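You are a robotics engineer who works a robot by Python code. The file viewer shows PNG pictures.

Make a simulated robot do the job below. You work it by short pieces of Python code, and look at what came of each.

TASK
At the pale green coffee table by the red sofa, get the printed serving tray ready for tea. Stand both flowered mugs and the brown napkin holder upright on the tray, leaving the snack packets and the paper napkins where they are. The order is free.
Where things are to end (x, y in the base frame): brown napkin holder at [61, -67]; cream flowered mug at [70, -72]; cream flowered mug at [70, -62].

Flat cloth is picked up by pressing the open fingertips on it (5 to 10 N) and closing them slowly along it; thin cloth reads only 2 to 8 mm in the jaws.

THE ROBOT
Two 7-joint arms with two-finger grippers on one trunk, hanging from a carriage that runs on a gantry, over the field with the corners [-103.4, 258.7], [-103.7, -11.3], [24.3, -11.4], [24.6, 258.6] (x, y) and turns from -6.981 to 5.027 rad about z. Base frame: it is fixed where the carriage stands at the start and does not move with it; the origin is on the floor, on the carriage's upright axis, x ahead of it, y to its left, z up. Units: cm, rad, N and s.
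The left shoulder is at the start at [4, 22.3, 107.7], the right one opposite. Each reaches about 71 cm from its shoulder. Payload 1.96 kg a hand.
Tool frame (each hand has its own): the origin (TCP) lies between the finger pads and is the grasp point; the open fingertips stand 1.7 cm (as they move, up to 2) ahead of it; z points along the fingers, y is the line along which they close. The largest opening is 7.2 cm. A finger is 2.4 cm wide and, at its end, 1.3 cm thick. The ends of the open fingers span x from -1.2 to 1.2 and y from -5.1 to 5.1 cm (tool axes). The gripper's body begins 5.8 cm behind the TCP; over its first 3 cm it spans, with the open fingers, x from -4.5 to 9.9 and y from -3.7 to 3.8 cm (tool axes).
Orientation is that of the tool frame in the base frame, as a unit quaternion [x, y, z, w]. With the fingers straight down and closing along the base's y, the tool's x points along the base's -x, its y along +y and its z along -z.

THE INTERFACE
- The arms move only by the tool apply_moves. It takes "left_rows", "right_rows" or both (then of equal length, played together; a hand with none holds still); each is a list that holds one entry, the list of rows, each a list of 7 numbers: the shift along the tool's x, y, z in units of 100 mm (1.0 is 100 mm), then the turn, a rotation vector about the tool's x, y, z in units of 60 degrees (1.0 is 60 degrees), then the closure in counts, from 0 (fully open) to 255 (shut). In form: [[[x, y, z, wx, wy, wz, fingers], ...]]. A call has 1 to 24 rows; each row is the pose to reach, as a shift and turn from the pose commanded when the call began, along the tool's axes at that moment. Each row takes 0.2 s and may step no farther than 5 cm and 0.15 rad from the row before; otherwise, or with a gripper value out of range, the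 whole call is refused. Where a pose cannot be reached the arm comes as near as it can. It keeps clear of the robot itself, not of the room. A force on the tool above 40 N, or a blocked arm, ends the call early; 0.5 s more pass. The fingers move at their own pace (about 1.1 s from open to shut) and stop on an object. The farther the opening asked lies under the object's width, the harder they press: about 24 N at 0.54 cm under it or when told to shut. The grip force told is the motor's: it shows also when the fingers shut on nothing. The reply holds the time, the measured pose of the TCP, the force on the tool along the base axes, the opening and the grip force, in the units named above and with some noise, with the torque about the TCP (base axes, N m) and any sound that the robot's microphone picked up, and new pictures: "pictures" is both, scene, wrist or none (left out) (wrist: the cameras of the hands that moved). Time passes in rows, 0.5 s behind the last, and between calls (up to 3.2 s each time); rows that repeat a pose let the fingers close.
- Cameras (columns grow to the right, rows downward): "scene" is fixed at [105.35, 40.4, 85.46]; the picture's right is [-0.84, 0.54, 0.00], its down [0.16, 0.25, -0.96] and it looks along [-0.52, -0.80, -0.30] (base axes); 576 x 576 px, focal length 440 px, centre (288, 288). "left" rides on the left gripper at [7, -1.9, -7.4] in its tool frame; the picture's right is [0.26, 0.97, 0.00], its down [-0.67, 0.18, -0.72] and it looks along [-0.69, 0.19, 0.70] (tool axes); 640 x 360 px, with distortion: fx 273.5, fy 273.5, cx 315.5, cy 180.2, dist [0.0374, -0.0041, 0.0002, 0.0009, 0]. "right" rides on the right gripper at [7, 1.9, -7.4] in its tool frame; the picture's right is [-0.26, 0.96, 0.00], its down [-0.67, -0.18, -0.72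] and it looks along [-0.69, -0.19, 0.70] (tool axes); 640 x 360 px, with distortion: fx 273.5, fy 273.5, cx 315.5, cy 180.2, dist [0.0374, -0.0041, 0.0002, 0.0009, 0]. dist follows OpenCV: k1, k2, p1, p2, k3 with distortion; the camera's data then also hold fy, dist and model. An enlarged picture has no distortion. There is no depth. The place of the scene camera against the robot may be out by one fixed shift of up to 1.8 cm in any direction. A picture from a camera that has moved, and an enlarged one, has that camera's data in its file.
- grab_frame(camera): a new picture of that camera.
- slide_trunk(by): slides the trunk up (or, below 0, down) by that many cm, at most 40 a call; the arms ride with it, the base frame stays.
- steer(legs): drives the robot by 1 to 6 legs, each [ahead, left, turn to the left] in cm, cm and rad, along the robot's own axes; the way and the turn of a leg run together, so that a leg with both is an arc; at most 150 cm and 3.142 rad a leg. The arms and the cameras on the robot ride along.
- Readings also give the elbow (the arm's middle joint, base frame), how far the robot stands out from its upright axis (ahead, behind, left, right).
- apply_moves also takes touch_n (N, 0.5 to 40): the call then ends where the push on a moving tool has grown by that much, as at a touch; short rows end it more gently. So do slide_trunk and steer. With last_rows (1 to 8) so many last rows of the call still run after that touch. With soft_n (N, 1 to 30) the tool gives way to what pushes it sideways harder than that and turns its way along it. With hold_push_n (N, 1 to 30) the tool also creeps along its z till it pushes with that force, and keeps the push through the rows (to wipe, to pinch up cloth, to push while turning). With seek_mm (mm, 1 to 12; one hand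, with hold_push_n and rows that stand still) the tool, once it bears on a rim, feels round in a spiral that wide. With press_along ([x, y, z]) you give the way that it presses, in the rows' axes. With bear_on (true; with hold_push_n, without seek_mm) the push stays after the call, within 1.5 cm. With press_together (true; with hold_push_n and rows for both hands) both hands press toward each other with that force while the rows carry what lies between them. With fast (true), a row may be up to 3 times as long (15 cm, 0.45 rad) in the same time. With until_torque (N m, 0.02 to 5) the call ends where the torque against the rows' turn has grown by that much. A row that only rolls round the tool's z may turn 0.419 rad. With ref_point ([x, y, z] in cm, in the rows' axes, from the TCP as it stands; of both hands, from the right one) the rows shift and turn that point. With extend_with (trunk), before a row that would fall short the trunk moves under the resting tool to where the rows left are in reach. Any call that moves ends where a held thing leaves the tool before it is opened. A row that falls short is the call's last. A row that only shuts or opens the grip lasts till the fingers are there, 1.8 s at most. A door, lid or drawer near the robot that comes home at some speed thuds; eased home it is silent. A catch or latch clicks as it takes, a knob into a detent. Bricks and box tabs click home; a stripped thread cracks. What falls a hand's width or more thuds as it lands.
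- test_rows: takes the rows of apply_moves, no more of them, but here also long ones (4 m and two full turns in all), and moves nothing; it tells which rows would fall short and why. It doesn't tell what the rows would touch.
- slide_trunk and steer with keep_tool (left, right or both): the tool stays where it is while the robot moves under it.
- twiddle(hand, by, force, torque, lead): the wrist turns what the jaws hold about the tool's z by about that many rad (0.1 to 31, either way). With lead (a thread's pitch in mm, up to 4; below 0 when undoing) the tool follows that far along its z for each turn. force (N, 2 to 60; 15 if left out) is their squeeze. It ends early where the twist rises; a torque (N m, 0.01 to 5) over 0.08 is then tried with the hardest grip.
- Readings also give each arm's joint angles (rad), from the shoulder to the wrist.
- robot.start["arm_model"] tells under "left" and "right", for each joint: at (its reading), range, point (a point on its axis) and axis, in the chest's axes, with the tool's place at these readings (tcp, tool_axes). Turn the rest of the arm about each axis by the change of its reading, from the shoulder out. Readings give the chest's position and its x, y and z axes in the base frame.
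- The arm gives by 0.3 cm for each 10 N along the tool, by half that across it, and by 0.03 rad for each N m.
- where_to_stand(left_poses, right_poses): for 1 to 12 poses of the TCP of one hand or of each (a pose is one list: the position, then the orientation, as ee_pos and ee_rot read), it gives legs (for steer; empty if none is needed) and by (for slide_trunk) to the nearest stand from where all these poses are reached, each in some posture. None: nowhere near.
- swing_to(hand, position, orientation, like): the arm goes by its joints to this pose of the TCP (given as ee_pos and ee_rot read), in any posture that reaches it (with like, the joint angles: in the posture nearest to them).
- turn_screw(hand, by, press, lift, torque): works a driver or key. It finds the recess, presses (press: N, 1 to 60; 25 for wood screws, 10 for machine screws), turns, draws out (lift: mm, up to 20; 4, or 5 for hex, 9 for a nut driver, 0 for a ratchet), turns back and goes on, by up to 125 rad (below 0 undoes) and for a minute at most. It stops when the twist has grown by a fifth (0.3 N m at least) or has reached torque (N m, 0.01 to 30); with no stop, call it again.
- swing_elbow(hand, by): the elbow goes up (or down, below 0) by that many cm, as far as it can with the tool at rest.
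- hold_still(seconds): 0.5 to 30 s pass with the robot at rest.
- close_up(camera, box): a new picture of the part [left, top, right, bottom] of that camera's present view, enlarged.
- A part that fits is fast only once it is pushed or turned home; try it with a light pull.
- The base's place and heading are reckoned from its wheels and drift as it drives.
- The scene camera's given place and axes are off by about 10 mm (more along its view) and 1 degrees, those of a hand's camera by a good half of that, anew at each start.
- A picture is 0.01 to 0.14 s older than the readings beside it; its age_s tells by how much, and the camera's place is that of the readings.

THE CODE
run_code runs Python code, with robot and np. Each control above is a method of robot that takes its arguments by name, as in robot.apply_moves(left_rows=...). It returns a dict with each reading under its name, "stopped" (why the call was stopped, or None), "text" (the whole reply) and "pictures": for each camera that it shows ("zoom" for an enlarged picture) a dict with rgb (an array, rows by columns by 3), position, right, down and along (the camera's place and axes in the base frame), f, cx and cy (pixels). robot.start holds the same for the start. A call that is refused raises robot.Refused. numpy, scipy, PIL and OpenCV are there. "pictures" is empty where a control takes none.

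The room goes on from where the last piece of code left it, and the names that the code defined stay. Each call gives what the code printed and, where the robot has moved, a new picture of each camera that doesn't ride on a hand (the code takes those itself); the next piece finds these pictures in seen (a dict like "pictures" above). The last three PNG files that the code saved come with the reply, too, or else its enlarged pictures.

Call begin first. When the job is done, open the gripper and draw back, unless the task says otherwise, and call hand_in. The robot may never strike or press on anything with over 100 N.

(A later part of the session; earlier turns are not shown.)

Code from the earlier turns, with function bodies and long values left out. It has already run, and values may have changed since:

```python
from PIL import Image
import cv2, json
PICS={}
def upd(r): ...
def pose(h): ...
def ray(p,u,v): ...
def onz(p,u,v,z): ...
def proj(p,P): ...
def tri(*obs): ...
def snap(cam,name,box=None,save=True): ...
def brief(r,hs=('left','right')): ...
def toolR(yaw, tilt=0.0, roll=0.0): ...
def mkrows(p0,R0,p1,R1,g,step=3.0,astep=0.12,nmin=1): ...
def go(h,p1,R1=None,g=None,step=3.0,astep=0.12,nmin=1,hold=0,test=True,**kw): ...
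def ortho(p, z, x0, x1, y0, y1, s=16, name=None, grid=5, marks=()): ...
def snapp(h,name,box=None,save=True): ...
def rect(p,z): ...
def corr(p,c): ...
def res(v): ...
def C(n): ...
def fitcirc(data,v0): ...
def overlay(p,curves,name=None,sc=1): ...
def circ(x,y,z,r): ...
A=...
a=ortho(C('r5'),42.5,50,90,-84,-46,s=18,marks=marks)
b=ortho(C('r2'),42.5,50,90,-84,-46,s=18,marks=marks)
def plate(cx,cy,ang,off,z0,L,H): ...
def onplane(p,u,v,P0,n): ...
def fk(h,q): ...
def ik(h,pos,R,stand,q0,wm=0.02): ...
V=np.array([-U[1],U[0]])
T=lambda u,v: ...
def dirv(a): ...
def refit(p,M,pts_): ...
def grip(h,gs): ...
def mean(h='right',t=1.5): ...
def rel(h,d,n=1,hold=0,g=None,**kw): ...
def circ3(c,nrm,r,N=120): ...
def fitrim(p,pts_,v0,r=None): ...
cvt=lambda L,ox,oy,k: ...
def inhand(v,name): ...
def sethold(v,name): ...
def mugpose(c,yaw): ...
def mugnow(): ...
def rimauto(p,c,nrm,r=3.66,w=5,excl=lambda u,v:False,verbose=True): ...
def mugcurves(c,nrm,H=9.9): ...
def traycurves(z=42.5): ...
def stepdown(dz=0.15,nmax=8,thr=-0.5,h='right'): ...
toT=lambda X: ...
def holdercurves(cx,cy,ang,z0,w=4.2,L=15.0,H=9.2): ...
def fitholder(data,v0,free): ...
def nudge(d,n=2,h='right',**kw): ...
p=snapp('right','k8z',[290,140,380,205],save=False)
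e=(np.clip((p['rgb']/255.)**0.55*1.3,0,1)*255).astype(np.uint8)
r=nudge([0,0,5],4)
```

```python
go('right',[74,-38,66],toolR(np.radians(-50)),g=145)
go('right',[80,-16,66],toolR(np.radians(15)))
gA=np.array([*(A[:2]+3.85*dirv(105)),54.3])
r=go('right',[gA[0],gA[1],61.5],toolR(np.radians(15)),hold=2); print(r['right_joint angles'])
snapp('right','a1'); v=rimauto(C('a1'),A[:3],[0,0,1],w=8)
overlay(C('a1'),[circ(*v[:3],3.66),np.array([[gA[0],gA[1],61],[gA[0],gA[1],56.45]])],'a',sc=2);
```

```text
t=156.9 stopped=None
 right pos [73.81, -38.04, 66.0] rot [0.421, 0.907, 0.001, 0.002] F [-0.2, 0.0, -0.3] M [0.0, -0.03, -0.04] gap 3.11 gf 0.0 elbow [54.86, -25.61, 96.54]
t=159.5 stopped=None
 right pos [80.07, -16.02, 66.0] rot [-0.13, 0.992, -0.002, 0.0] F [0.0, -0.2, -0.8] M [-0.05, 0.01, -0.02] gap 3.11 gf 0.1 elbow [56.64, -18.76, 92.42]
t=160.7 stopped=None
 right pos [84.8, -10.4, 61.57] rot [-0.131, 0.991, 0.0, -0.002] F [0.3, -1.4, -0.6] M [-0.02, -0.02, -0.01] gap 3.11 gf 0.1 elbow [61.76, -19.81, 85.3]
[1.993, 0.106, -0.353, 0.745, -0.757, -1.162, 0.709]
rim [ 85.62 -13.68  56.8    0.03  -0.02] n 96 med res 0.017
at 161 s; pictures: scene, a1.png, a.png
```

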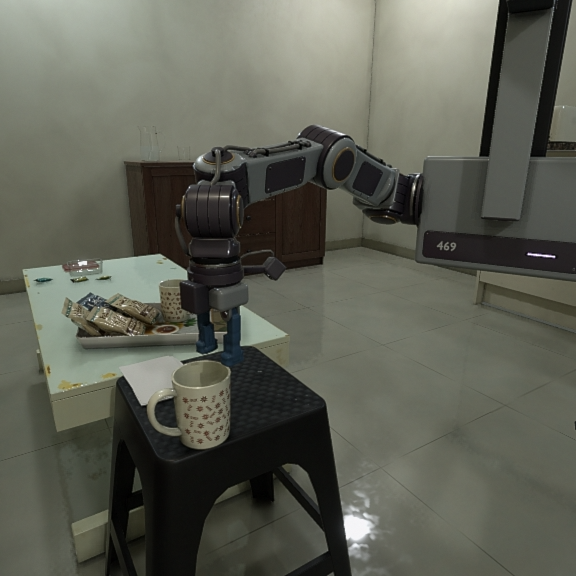

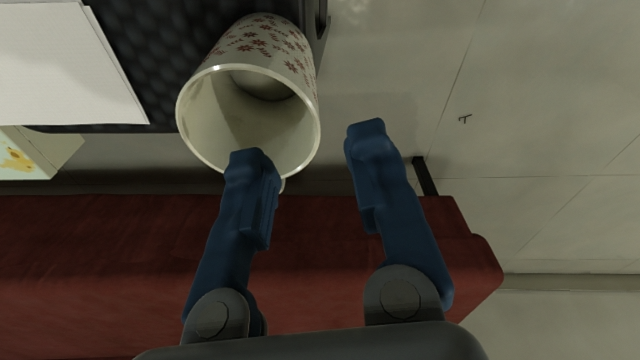

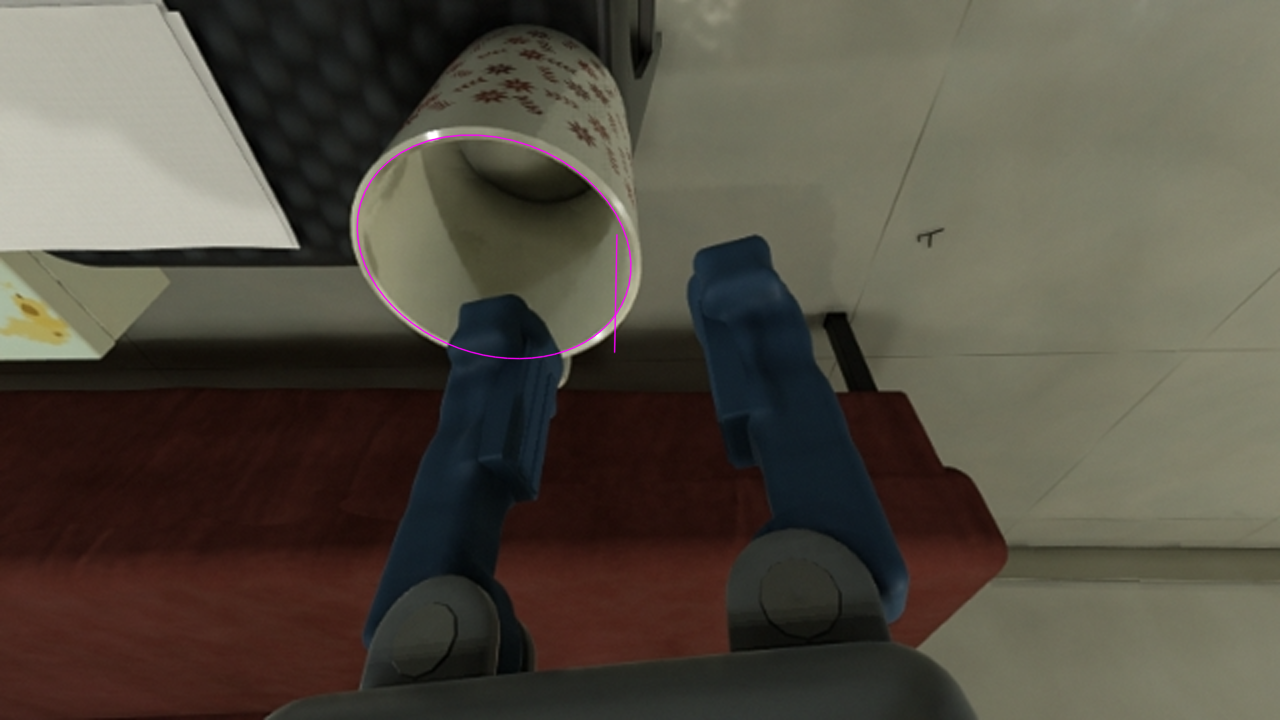

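```python
A=np.array([85.75,-13.75,56.5,4.03]); gA=np.array([*(A[:2]+3.85*dirv(105)),54.2])
r=go('right',gA,toolR(np.radians(15)),step=1.0,hold=2,touch_n=4)
snapp('right','a2'); v=rimauto(C('a2'),A[:3],[0,0,1],w=10); print(inhand(v,'a2'))
overlay(C('a2'),[circ3(v[:3],[v[3],v[4],1],3.66)],'a',sc=2);
```

```text
t=164.2 stopped=None
 right pos [84.8, -10.02, 54.3] rot [-0.132, 0.991, 0.003, 0.002] F [0.0, 0.2, 0.4] M [-0.01, 0.03, -0.02] gap 3.11 gf 0.1 elbow [62.21, -19.12, 81.32]
rim [ 85.79 -13.61  56.39  -0.    -0.  ] n 77 med res 0.015
(array([-0.03, -3.71, -2.11]), array([-0.,  0., -1.]))
at 164 s; pictures: scene, a2.png, a.png
```

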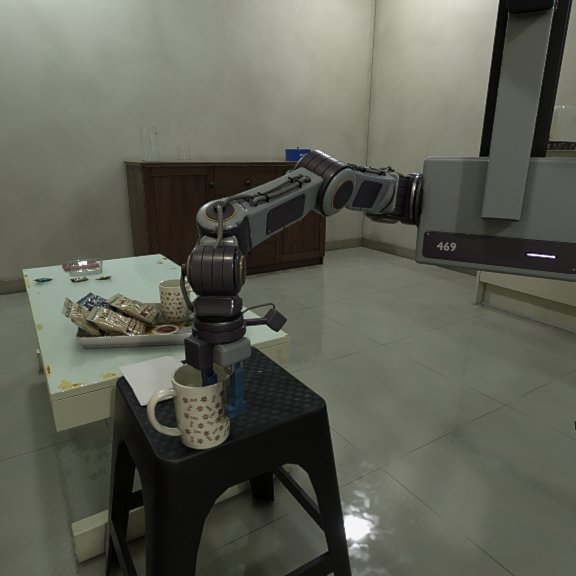

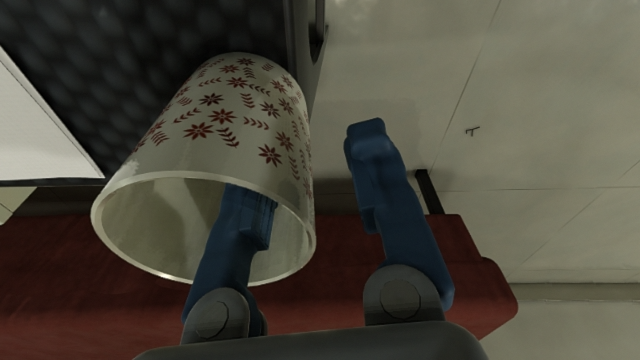

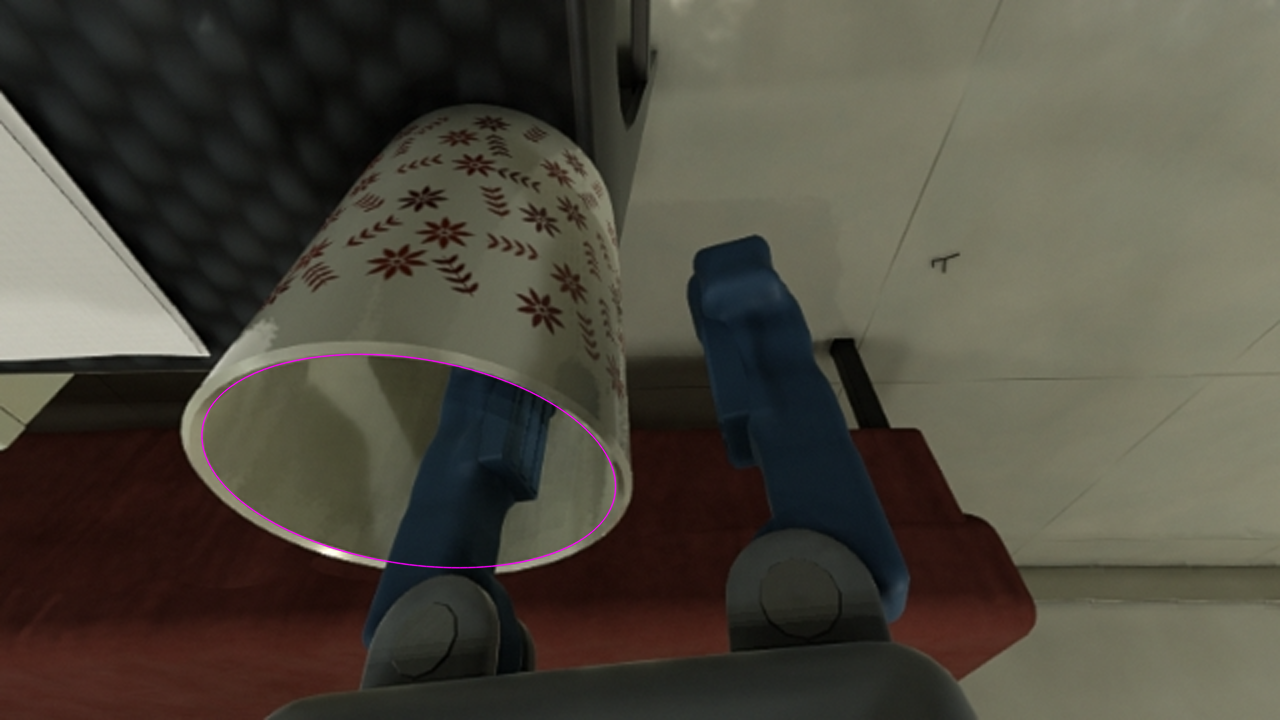

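```python
grip('right',[170,195,215,230,245,255,255,255]); mean()
nudge([0,0,1.2],6); nudge([-1.0,-1.5,0.8],4); mean()
snapp('right','a3'); 
p0,R0=pose('right'); v=rimauto(C('a3'),p0+R0.apply([0.0,-3.97,-1.5]),R0.apply([0,-0.2,-0.98]),w=14); print(inhand(v,'a3'))
overlay(C('a3'),[circ3(v[:3],[v[3],v[4],1],3.66)],'a',sc=2); snap('scene','z4',[120,310,280,470]);
```

```text
t=167.8 stopped=None
 right pos [84.81, -10.0, 54.26] rot [-0.133, 0.991, 0.003, 0.002] F [-0.1, 0.6, 0.9] M [-0.02, 0.01, 0.06] gap 0.39 gf 22.8 elbow [62.21, -19.12, 81.32]
meanF [0.31, 0.31, 0.04] M [0.01, 0.0, 0.0] pos [84.81, -10.0, 54.26] [-0.133, 0.991, 0.003, 0.002] gap 0.39
meanF [-0.22, -0.17, -2.83] M [0.06, 0.03, -0.03] pos [83.77, -11.39, 56.25] [-0.131, 0.991, 0.005, 0.001] gap 0.45
rim [ 84.5  -15.24  57.61   0.08  -0.18] n 85 med res 0.014
(array([ 0.29, -3.89, -1.4 ]), array([-0.03, -0.18, -0.98]))
at 174 s; pictures: scene, a3.png, a.png, z4.png
```

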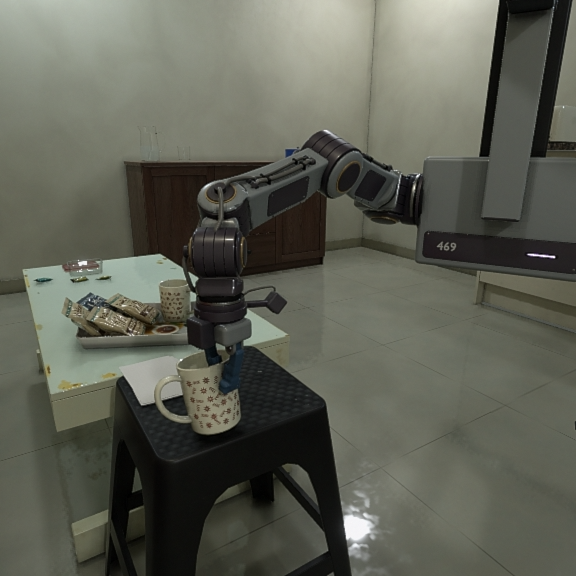

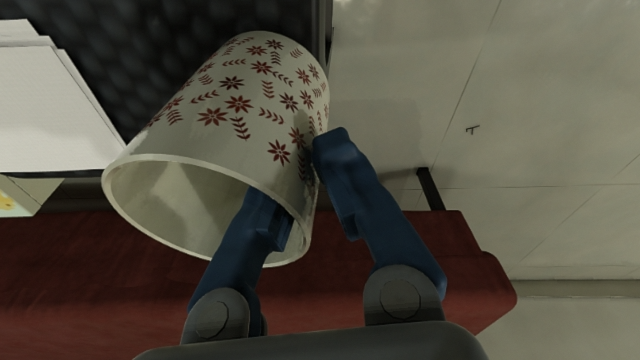

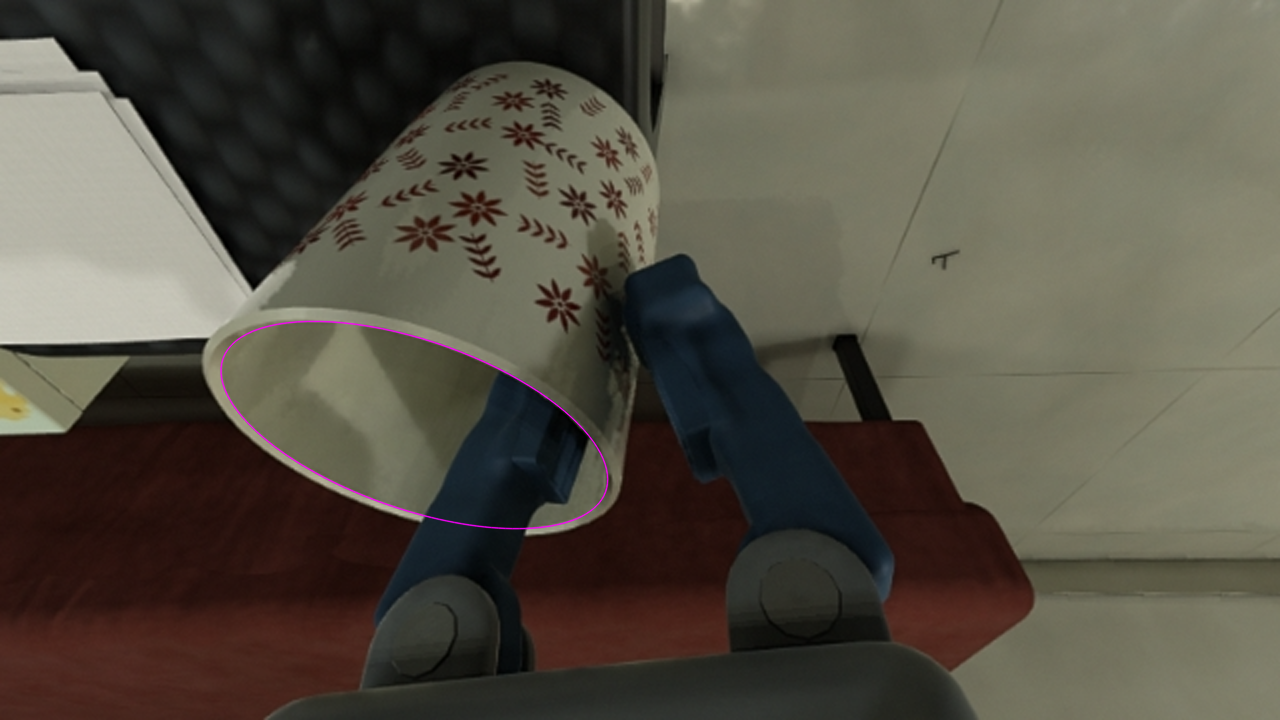

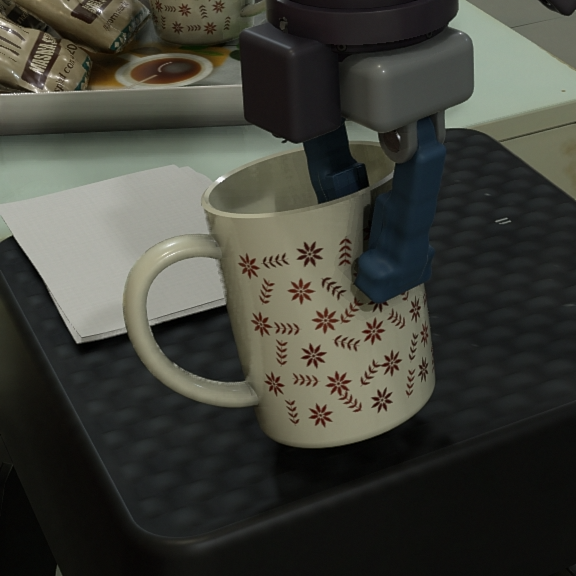

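```python
sethold(v,'a3')
rel('right',[-3,-3,5],n=7)
go('right',*mugpose([76,-25,63.5],5),astep=0.04,step=1.2); print(mugnow())
near=T(10.3,12.4)
go('right',*mugpose([72,-42,63.5],-8),astep=0.04,step=1.5)
r=go('right',*mugpose([near[0],near[1]+1.5,63.5],-8),astep=0.04,step=1.5,hold=2); print(mugnow())
snapp('right','a4'); c,nr=mugnow(); v=rimauto(C('a4'),c,nr,w=10); print(inhand(v,'a4'))
overlay(C('a4'),mugcurves(v[:3],[v[3],v[4],1],10.2)+traycurves(),'a',sc=2); snap('scene','z4',[120,220,270,370]);
```

```text
ct [ 0.29 -3.89 -1.4 ] nt [-0.03 -0.18 -0.98] tilt 10.549098299746053
t=175.7 stopped=None
 right pos [80.81, -14.42, 61.21] rot [-0.131, 0.991, 0.005, 0.001] F [-0.3, -0.6, -3.1] M [0.1, 0.02, -0.02] gap 0.45 gf 22.3 elbow [58.21, -17.59, 89.85]
t=177.9 stopped=None
 right pos [75.97, -21.38, 61.55] rot [-0.042, 0.995, -0.092, 0.022] F [0.5, -0.5, -3.3] M [0.14, -0.01, 0.03] gap 0.45 gf 21.9 elbow [53.27, -12.79, 91.04]
(array([ 75.92, -24.96,  63.63]), array([-0.,  0.,  1.]))
t=180.8 stopped=None
 right pos [72.82, -38.44, 61.33] rot [0.067, 0.994, -0.09, 0.009] F [-0.5, -0.5, -2.5] M [0.1, -0.02, 0.01] gap 0.45 gf 22.2 elbow [56.85, -19.9, 92.6]
t=184.3 stopped=None
 right pos [71.12, -56.79, 61.59] rot [0.07, 0.993, -0.095, 0.01] F [-0.5, -0.7, -2.9] M [0.12, -0.02, 0.0] gap 0.45 gf 22.0 elbow [59.48, -34.04, 91.18]
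(array([ 70.28, -60.27,  63.68]), array([0.  , 0.01, 1.  ]))
rim [ 70.4  -60.39  63.6   -0.    -0.04] n 93 med res 0.008
(array([ 0.15, -3.98, -1.29]), array([-0.04, -0.22, -0.97]))
at 184 s; pictures: scene, a4.png, a.png, z4.png
```

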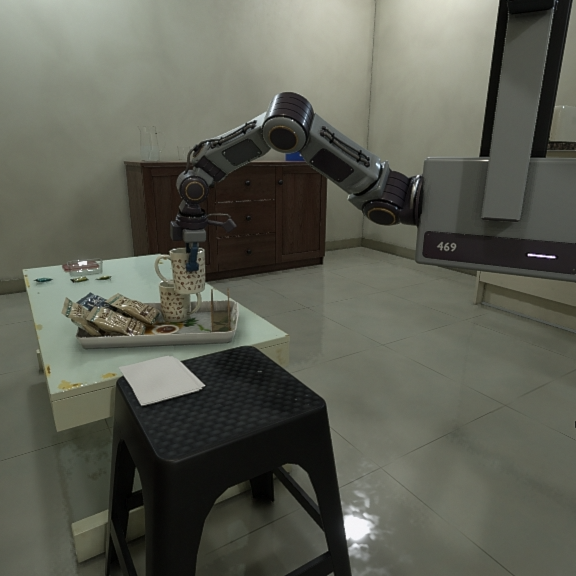

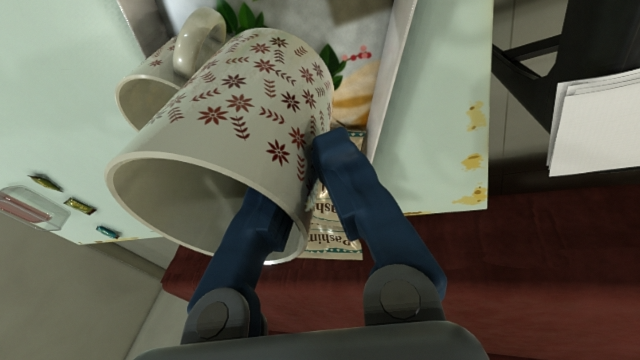

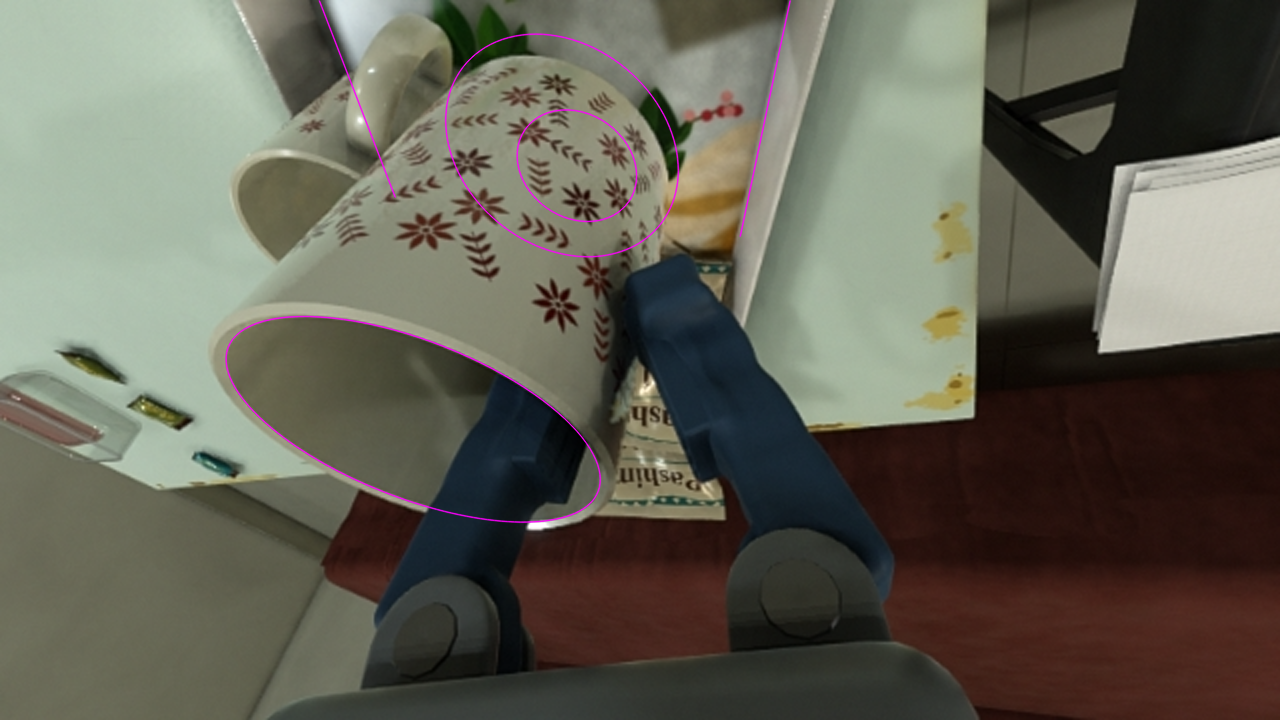

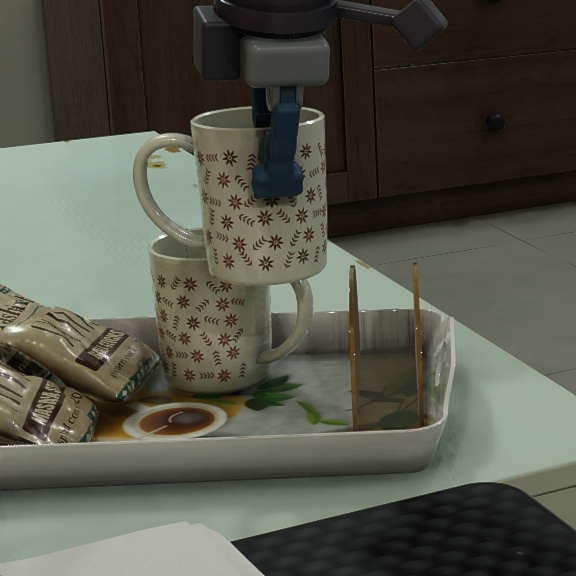

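```python
sethold(v,'a4')
near=T(10.4,12.6)
go('right',*mugpose([near[0],near[1]+0.4,62],-8),step=0.7,astep=0.03); print(mugnow())
r=go('right',*mugpose([*near,54.4],-8),step=0.7,hold=2,touch_n=3); print(mugnow()); mean()
snapp('right','a5'); c,nr=mugnow(); v=rimauto(C('a5'),c,nr,w=6); print(toT(v[:3]))
snap('scene','z4',[130,245,255,370]);
```

```text
ct [ 0.15 -3.98 -1.29] nt [-0.04 -0.22 -0.97] tilt 13.031415236689591
t=185.2 stopped=None
 right pos [71.4, -57.58, 59.85] rot [0.071, 0.991, -0.111, 0.009] F [-0.5, -0.3, -2.8] M [0.08, 0.0, -0.01] gap 0.45 gf 23.0 elbow [60.03, -33.93, 89.35]
(array([ 70.68, -61.11,  61.98]), array([ 0., -0.,  1.]))
t=188.8 stopped=None
 right pos [71.1, -57.99, 52.25] rot [0.071, 0.991, -0.115, 0.009] F [-0.5, -0.7, -1.9] M [0.11, 0.0, 0.01] gap 0.45 gf 22.4 elbow [61.94, -35.39, 85.33]
(array([ 70.38, -61.51,  54.41]), array([0., 0., 1.]))
meanF [0.1, -0.01, -2.75] M [0.14, -0.01, -0.03] pos [71.09, -58.01, 52.26] [0.071, 0.991, -0.115, 0.009] gap 0.45
rim [ 70.44 -61.7   54.32   0.    -0.  ] n 90 med res 0.007
[10.39 12.4  54.32]
at 190 s; pictures: scene, a5.png, z4.png
```

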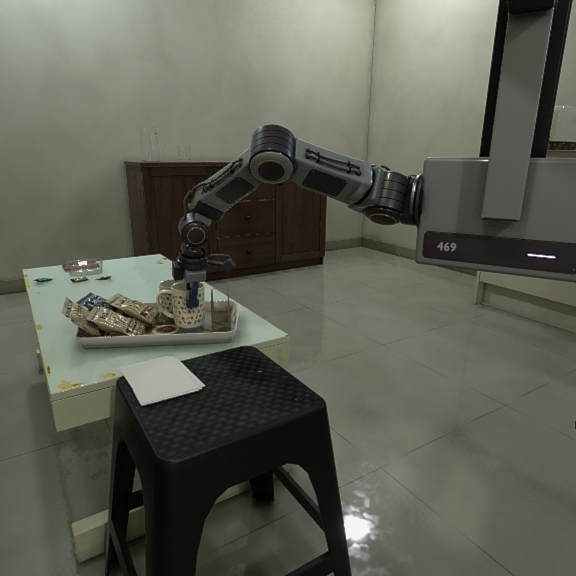

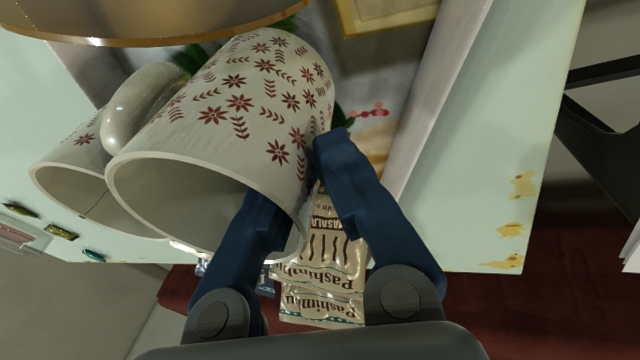

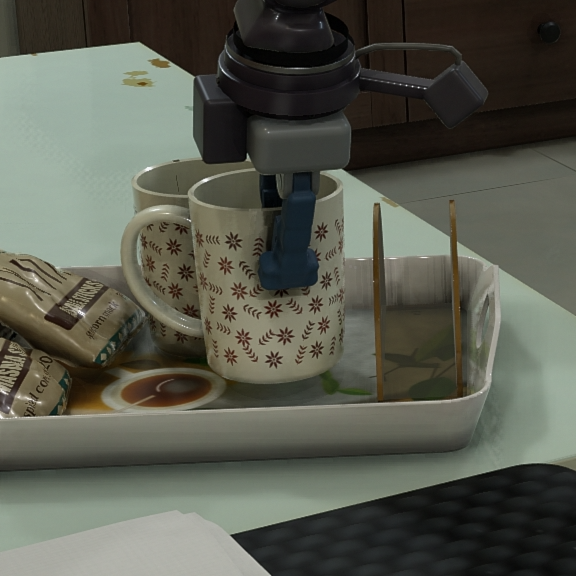

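```python
nudge([-0.1,0,-1.2],8,touch_n=3); mean()
stepdown(0.15,10,-0.5); print(mugnow())
snapp('right','a6'); c,nr=mugnow(); v=rimauto(C('a6'),c,nr,w=6); print(toT(v[:3]))
snap('scene','z4',[130,245,255,370]);
```

```text
meanF [0.21, 0.13, -2.44] M [0.12, 0.01, -0.02] pos [71.09, -57.91, 51.02] [0.07, 0.991, -0.115, 0.01] gap 0.45
meanF [0.0, -0.15, -2.73] M [0.11, 0.0, -0.02] pos [71.1, -57.98, 50.92] [0.07, 0.991, -0.115, 0.01] gap 0.45
meanF [-0.09, 0.1, -2.59] M [0.09, 0.0, -0.04] pos [71.18, -57.94, 50.72] [0.07, 0.991, -0.115, 0.01] gap 0.45
meanF [-0.19, 0.37, 0.17] M [0.08, -0.01, 0.01] pos [71.11, -57.9, 50.57] [0.071, 0.991, -0.114, 0.011] gap 0.45
(array([ 70.39, -61.42,  52.72]), array([-0.,  0.,  1.]))
rim [ 70.29 -61.45  52.74   0.    -0.  ] n 95 med res 0.009
[10.15 12.57 52.74]
at 199 s; pictures: scene, a6.png, z4.png
```

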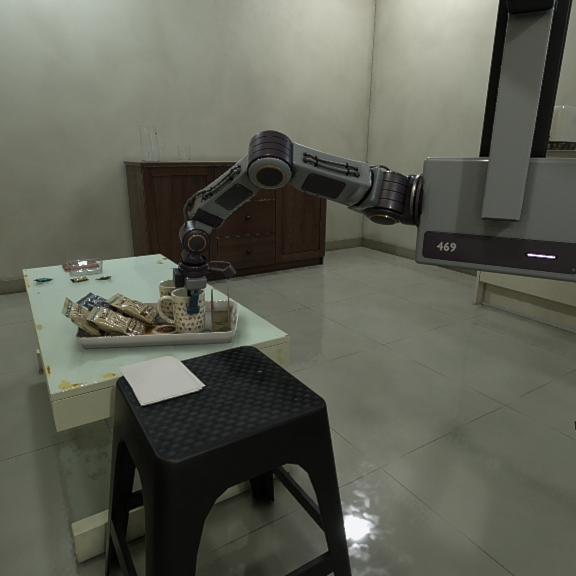

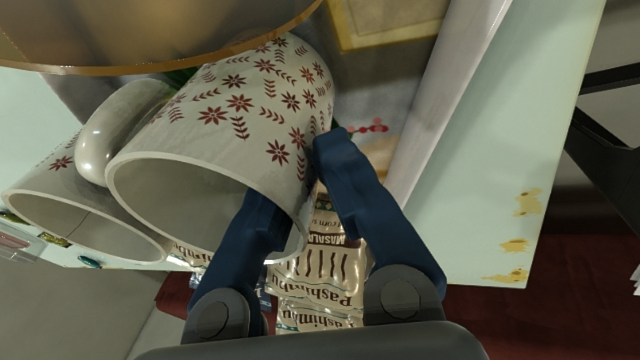

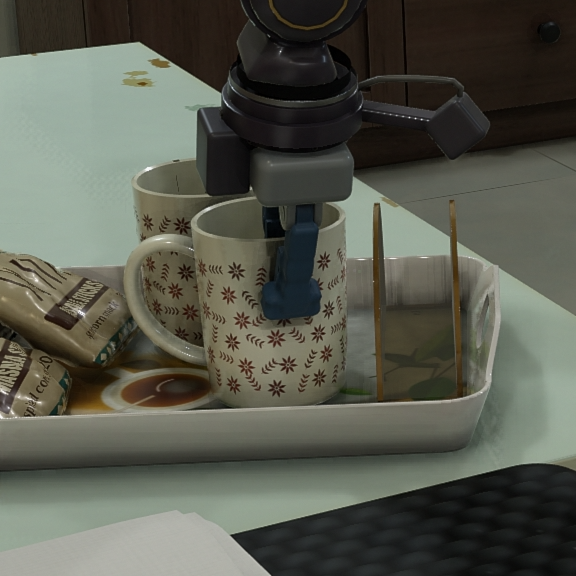

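```python
grip('right',[240,228,215,200,175,145,145]); mean()
r=nudge([0,0,7.5],8,touch_n=5); brief(r,('right',))
go('right',[66,-60,70],toolR(np.radians(-10),-0.25),g=0,hold=2)
snapp('right','f1'); snap('scene','z4',[50,270,260,420]);
```

```text
t=200.8 stopped=None
 right pos [71.1, -58.02, 50.61] rot [0.07, 0.991, -0.114, 0.01] F [0.6, 0.0, 0.4] M [-0.03, 0.0, 0.01] gap 3.11 gf 0.0 elbow [62.0, -35.81, 84.09]
meanF [0.07, 0.22, 0.14] M [-0.02, -0.02, 0.0] pos [71.1, -58.02, 50.61] [0.07, 0.991, -0.114, 0.01] gap 3.11
t=205.7 stopped=None
 right pos [71.2, -58.01, 58.07] rot [0.07, 0.991, -0.114, 0.01] F [0.5, -0.6, -0.4] M [0.0, 0.0, -0.02] gap 3.11 gf 0.1 elbow [60.64, -34.42, 89.06]
t=207.3 stopped=None
 right pos [65.87, -60.05, 70.04] rot [0.084, 0.989, 0.011, -0.121] F [0.1, 0.0, 0.0] M [-0.03, 0.0, 0.04] gap 7.12 gf 0.1 elbow [53.51, -41.91, 93.16]
at 207 s; pictures: scene, f1.png, z4.png
```

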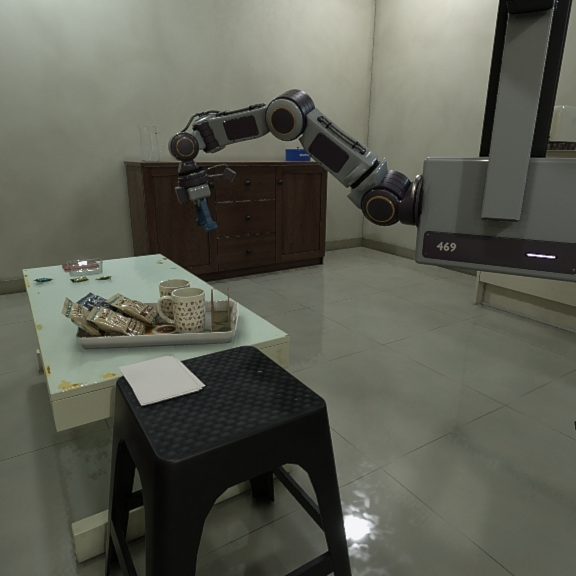

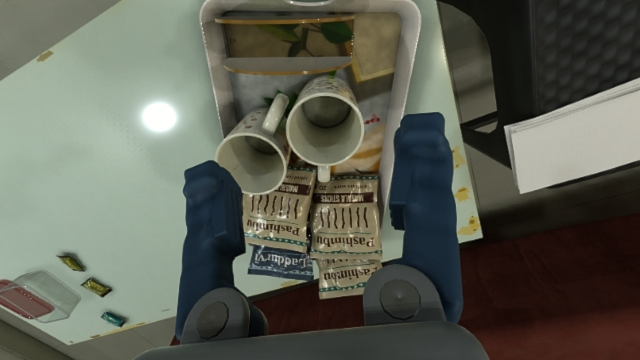

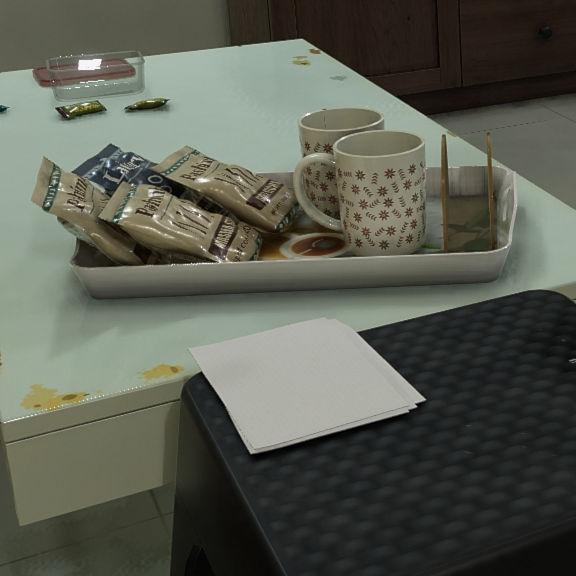

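```python
vB=rimauto(C('f1'),[70.9,-70.85,52.9],[0,0,1],w=4); vA=rimauto(C('f1'),[70.3,-61.5,52.8],[0,0,1],w=4)
hc=T(2.9,7.65); print('holder',hc,np.linalg.norm(hc-[61,-67]),'mugs',np.linalg.norm(vB[:2]-[70,-72]),np.linalg.norm(vA[:2]-[70,-62]))
overlay(C('f1'),traycurves()+holdercurves(*hc,np.radians(-24.8),42.7,4.3,15.0,9.0)+[circ(*vA[:3],3.66),circ(*vB[:3],3.66)],'a',sc=2)
r=upd(robot.slide_trunk(by=20)); brief(r)
go('right',[55,-38,85],toolR(np.radians(15)),hold=2)
mean('right',2)
p=snap('scene','fin',save=False)
a=PICS['sc0']['rgb'][250:470,10:330]; b=p['rgb'][250:470,10:330]
Image.fromarray(cv2.resize(np.vstack([a,b]),None,fx=2.5,fy=2.5,interpolation=cv2.INTER_CUBIC)).save('b.png')
```

```text
rim [ 70.42 -70.84  53.25   0.01  -0.01] n 97 med res 0.007
rim [ 70.07 -61.7   53.26   0.    -0.  ] n 121 med res 0.002
holder [ 61.64 -62.87] 4.177612502212788 mugs 1.23289241014685 0.3113312802180141
t=210.1 stopped=None
 left pos [34.41, 18.59, 66.92] rot [-0.248, 0.969, -0.001, 0.0] F [0.1, 0.4, 0.4] M [0.02, 0.03, -0.01] gap 7.2 gf 0.1 elbow [27.75, 33.26, 103.56]
 right pos [65.9, -60.0, 90.06] rot [0.084, 0.989, 0.011, -0.122] F [0.9, 0.4, -0.1] M [-0.01, 0.03, 0.01] gap 7.12 gf 0.1 elbow [53.73, -42.24, 112.86]
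Traceback (most recent call last):
  File "code53", line 6, in <module>
    go('right',[55,-38,85],toolR(np.radians(15)),hold=2)
    ~~^^^^^^^^^^^^^^^^^^^^^^^^^^^^^^^^^^^^^^^^^^^^^^^^^^
  File "code6", line 12, in go
    raise RuntimeError('NOT MOVED '+t['text'])
RuntimeError: NOT MOVED right hand would fall short: row 9, 10, 11 (row 9: joint 4 at its end (1 is at the shoulder); short by 1.4 cm and 0.035 rad; the last pose is in reach with the trunk moved by -5.0 cm; with extend_with the robot looks for a place from which the rows are in reach)
at 210 s; pictures: scene, a.png
```

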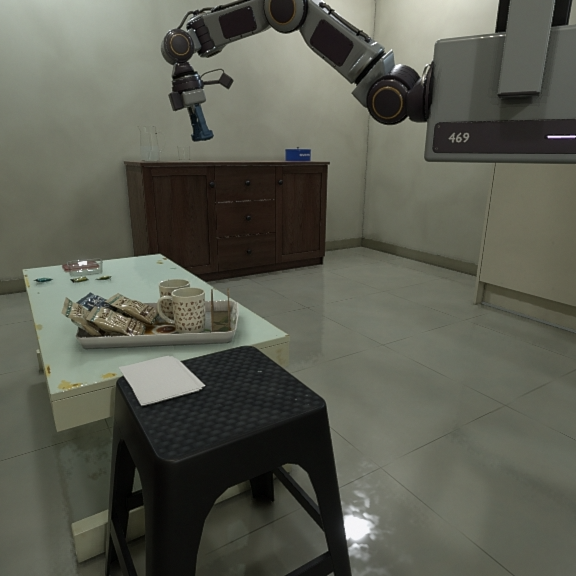

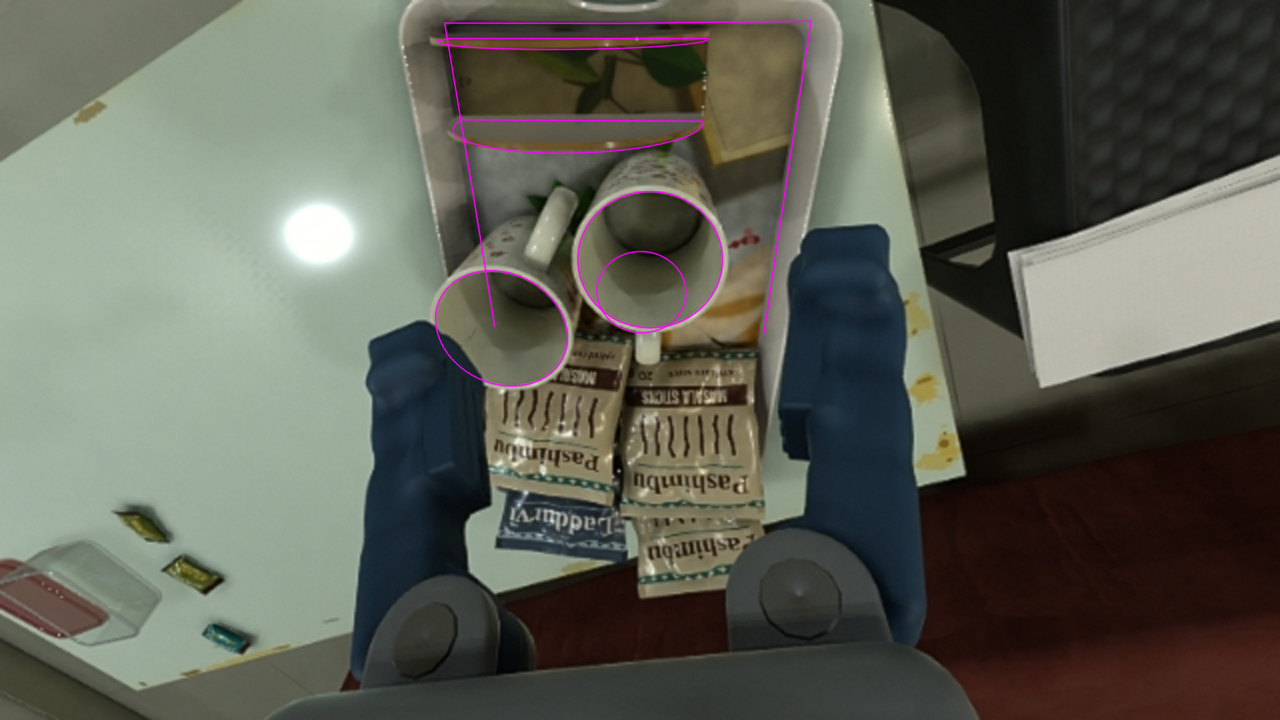

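```python
go('right',[59,-46,82],toolR(np.radians(10)),hold=2)
mean('right',3)
p=snap('scene','fin',save=False)
a=PICS['sc0']['rgb'][250:470,10:330]; b=p['rgb'][250:470,10:330]
Image.fromarray(cv2.resize(np.vstack([a,b]),None,fx=2.5,fy=2.5,interpolation=cv2.INTER_CUBIC)).save('b.png')
snap('scene','z4',[140,260,250,370]);
```

```text
t=211.9 stopped=None
 right pos [58.9, -46.15, 81.9] rot [-0.087, 0.996, -0.002, 0.0] F [-0.8, -0.3, 0.6] M [-0.01, -0.02, 0.01] gap 7.12 gf 0.0 elbow [58.04, -25.74, 113.38]
meanF [0.04, -0.02, 0.04] M [0.02, 0.03, 0.02] pos [58.89, -46.1, 81.89] [-0.086, 0.996, -0.001, -0.001] gap 7.12
at 215 s; pictures: scene, b.png, z4.png
```

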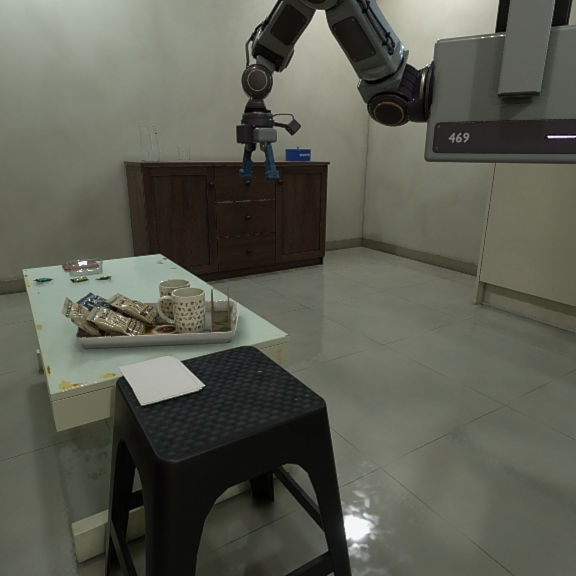

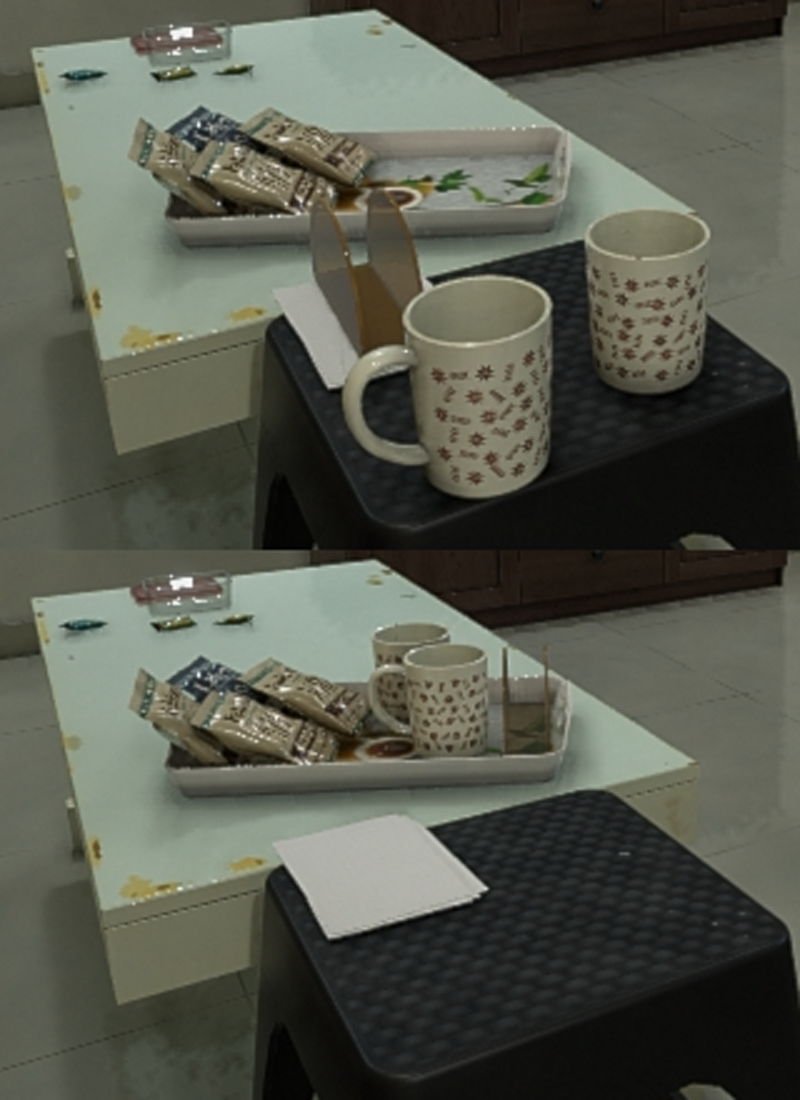

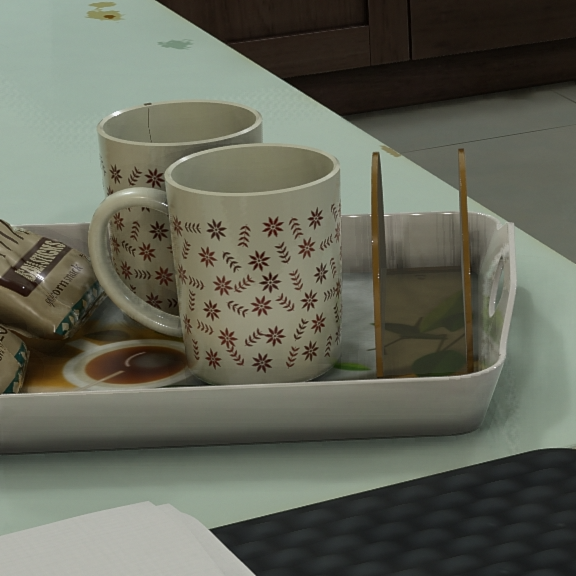

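Request:
hand_in()

```text
Handed in.
```

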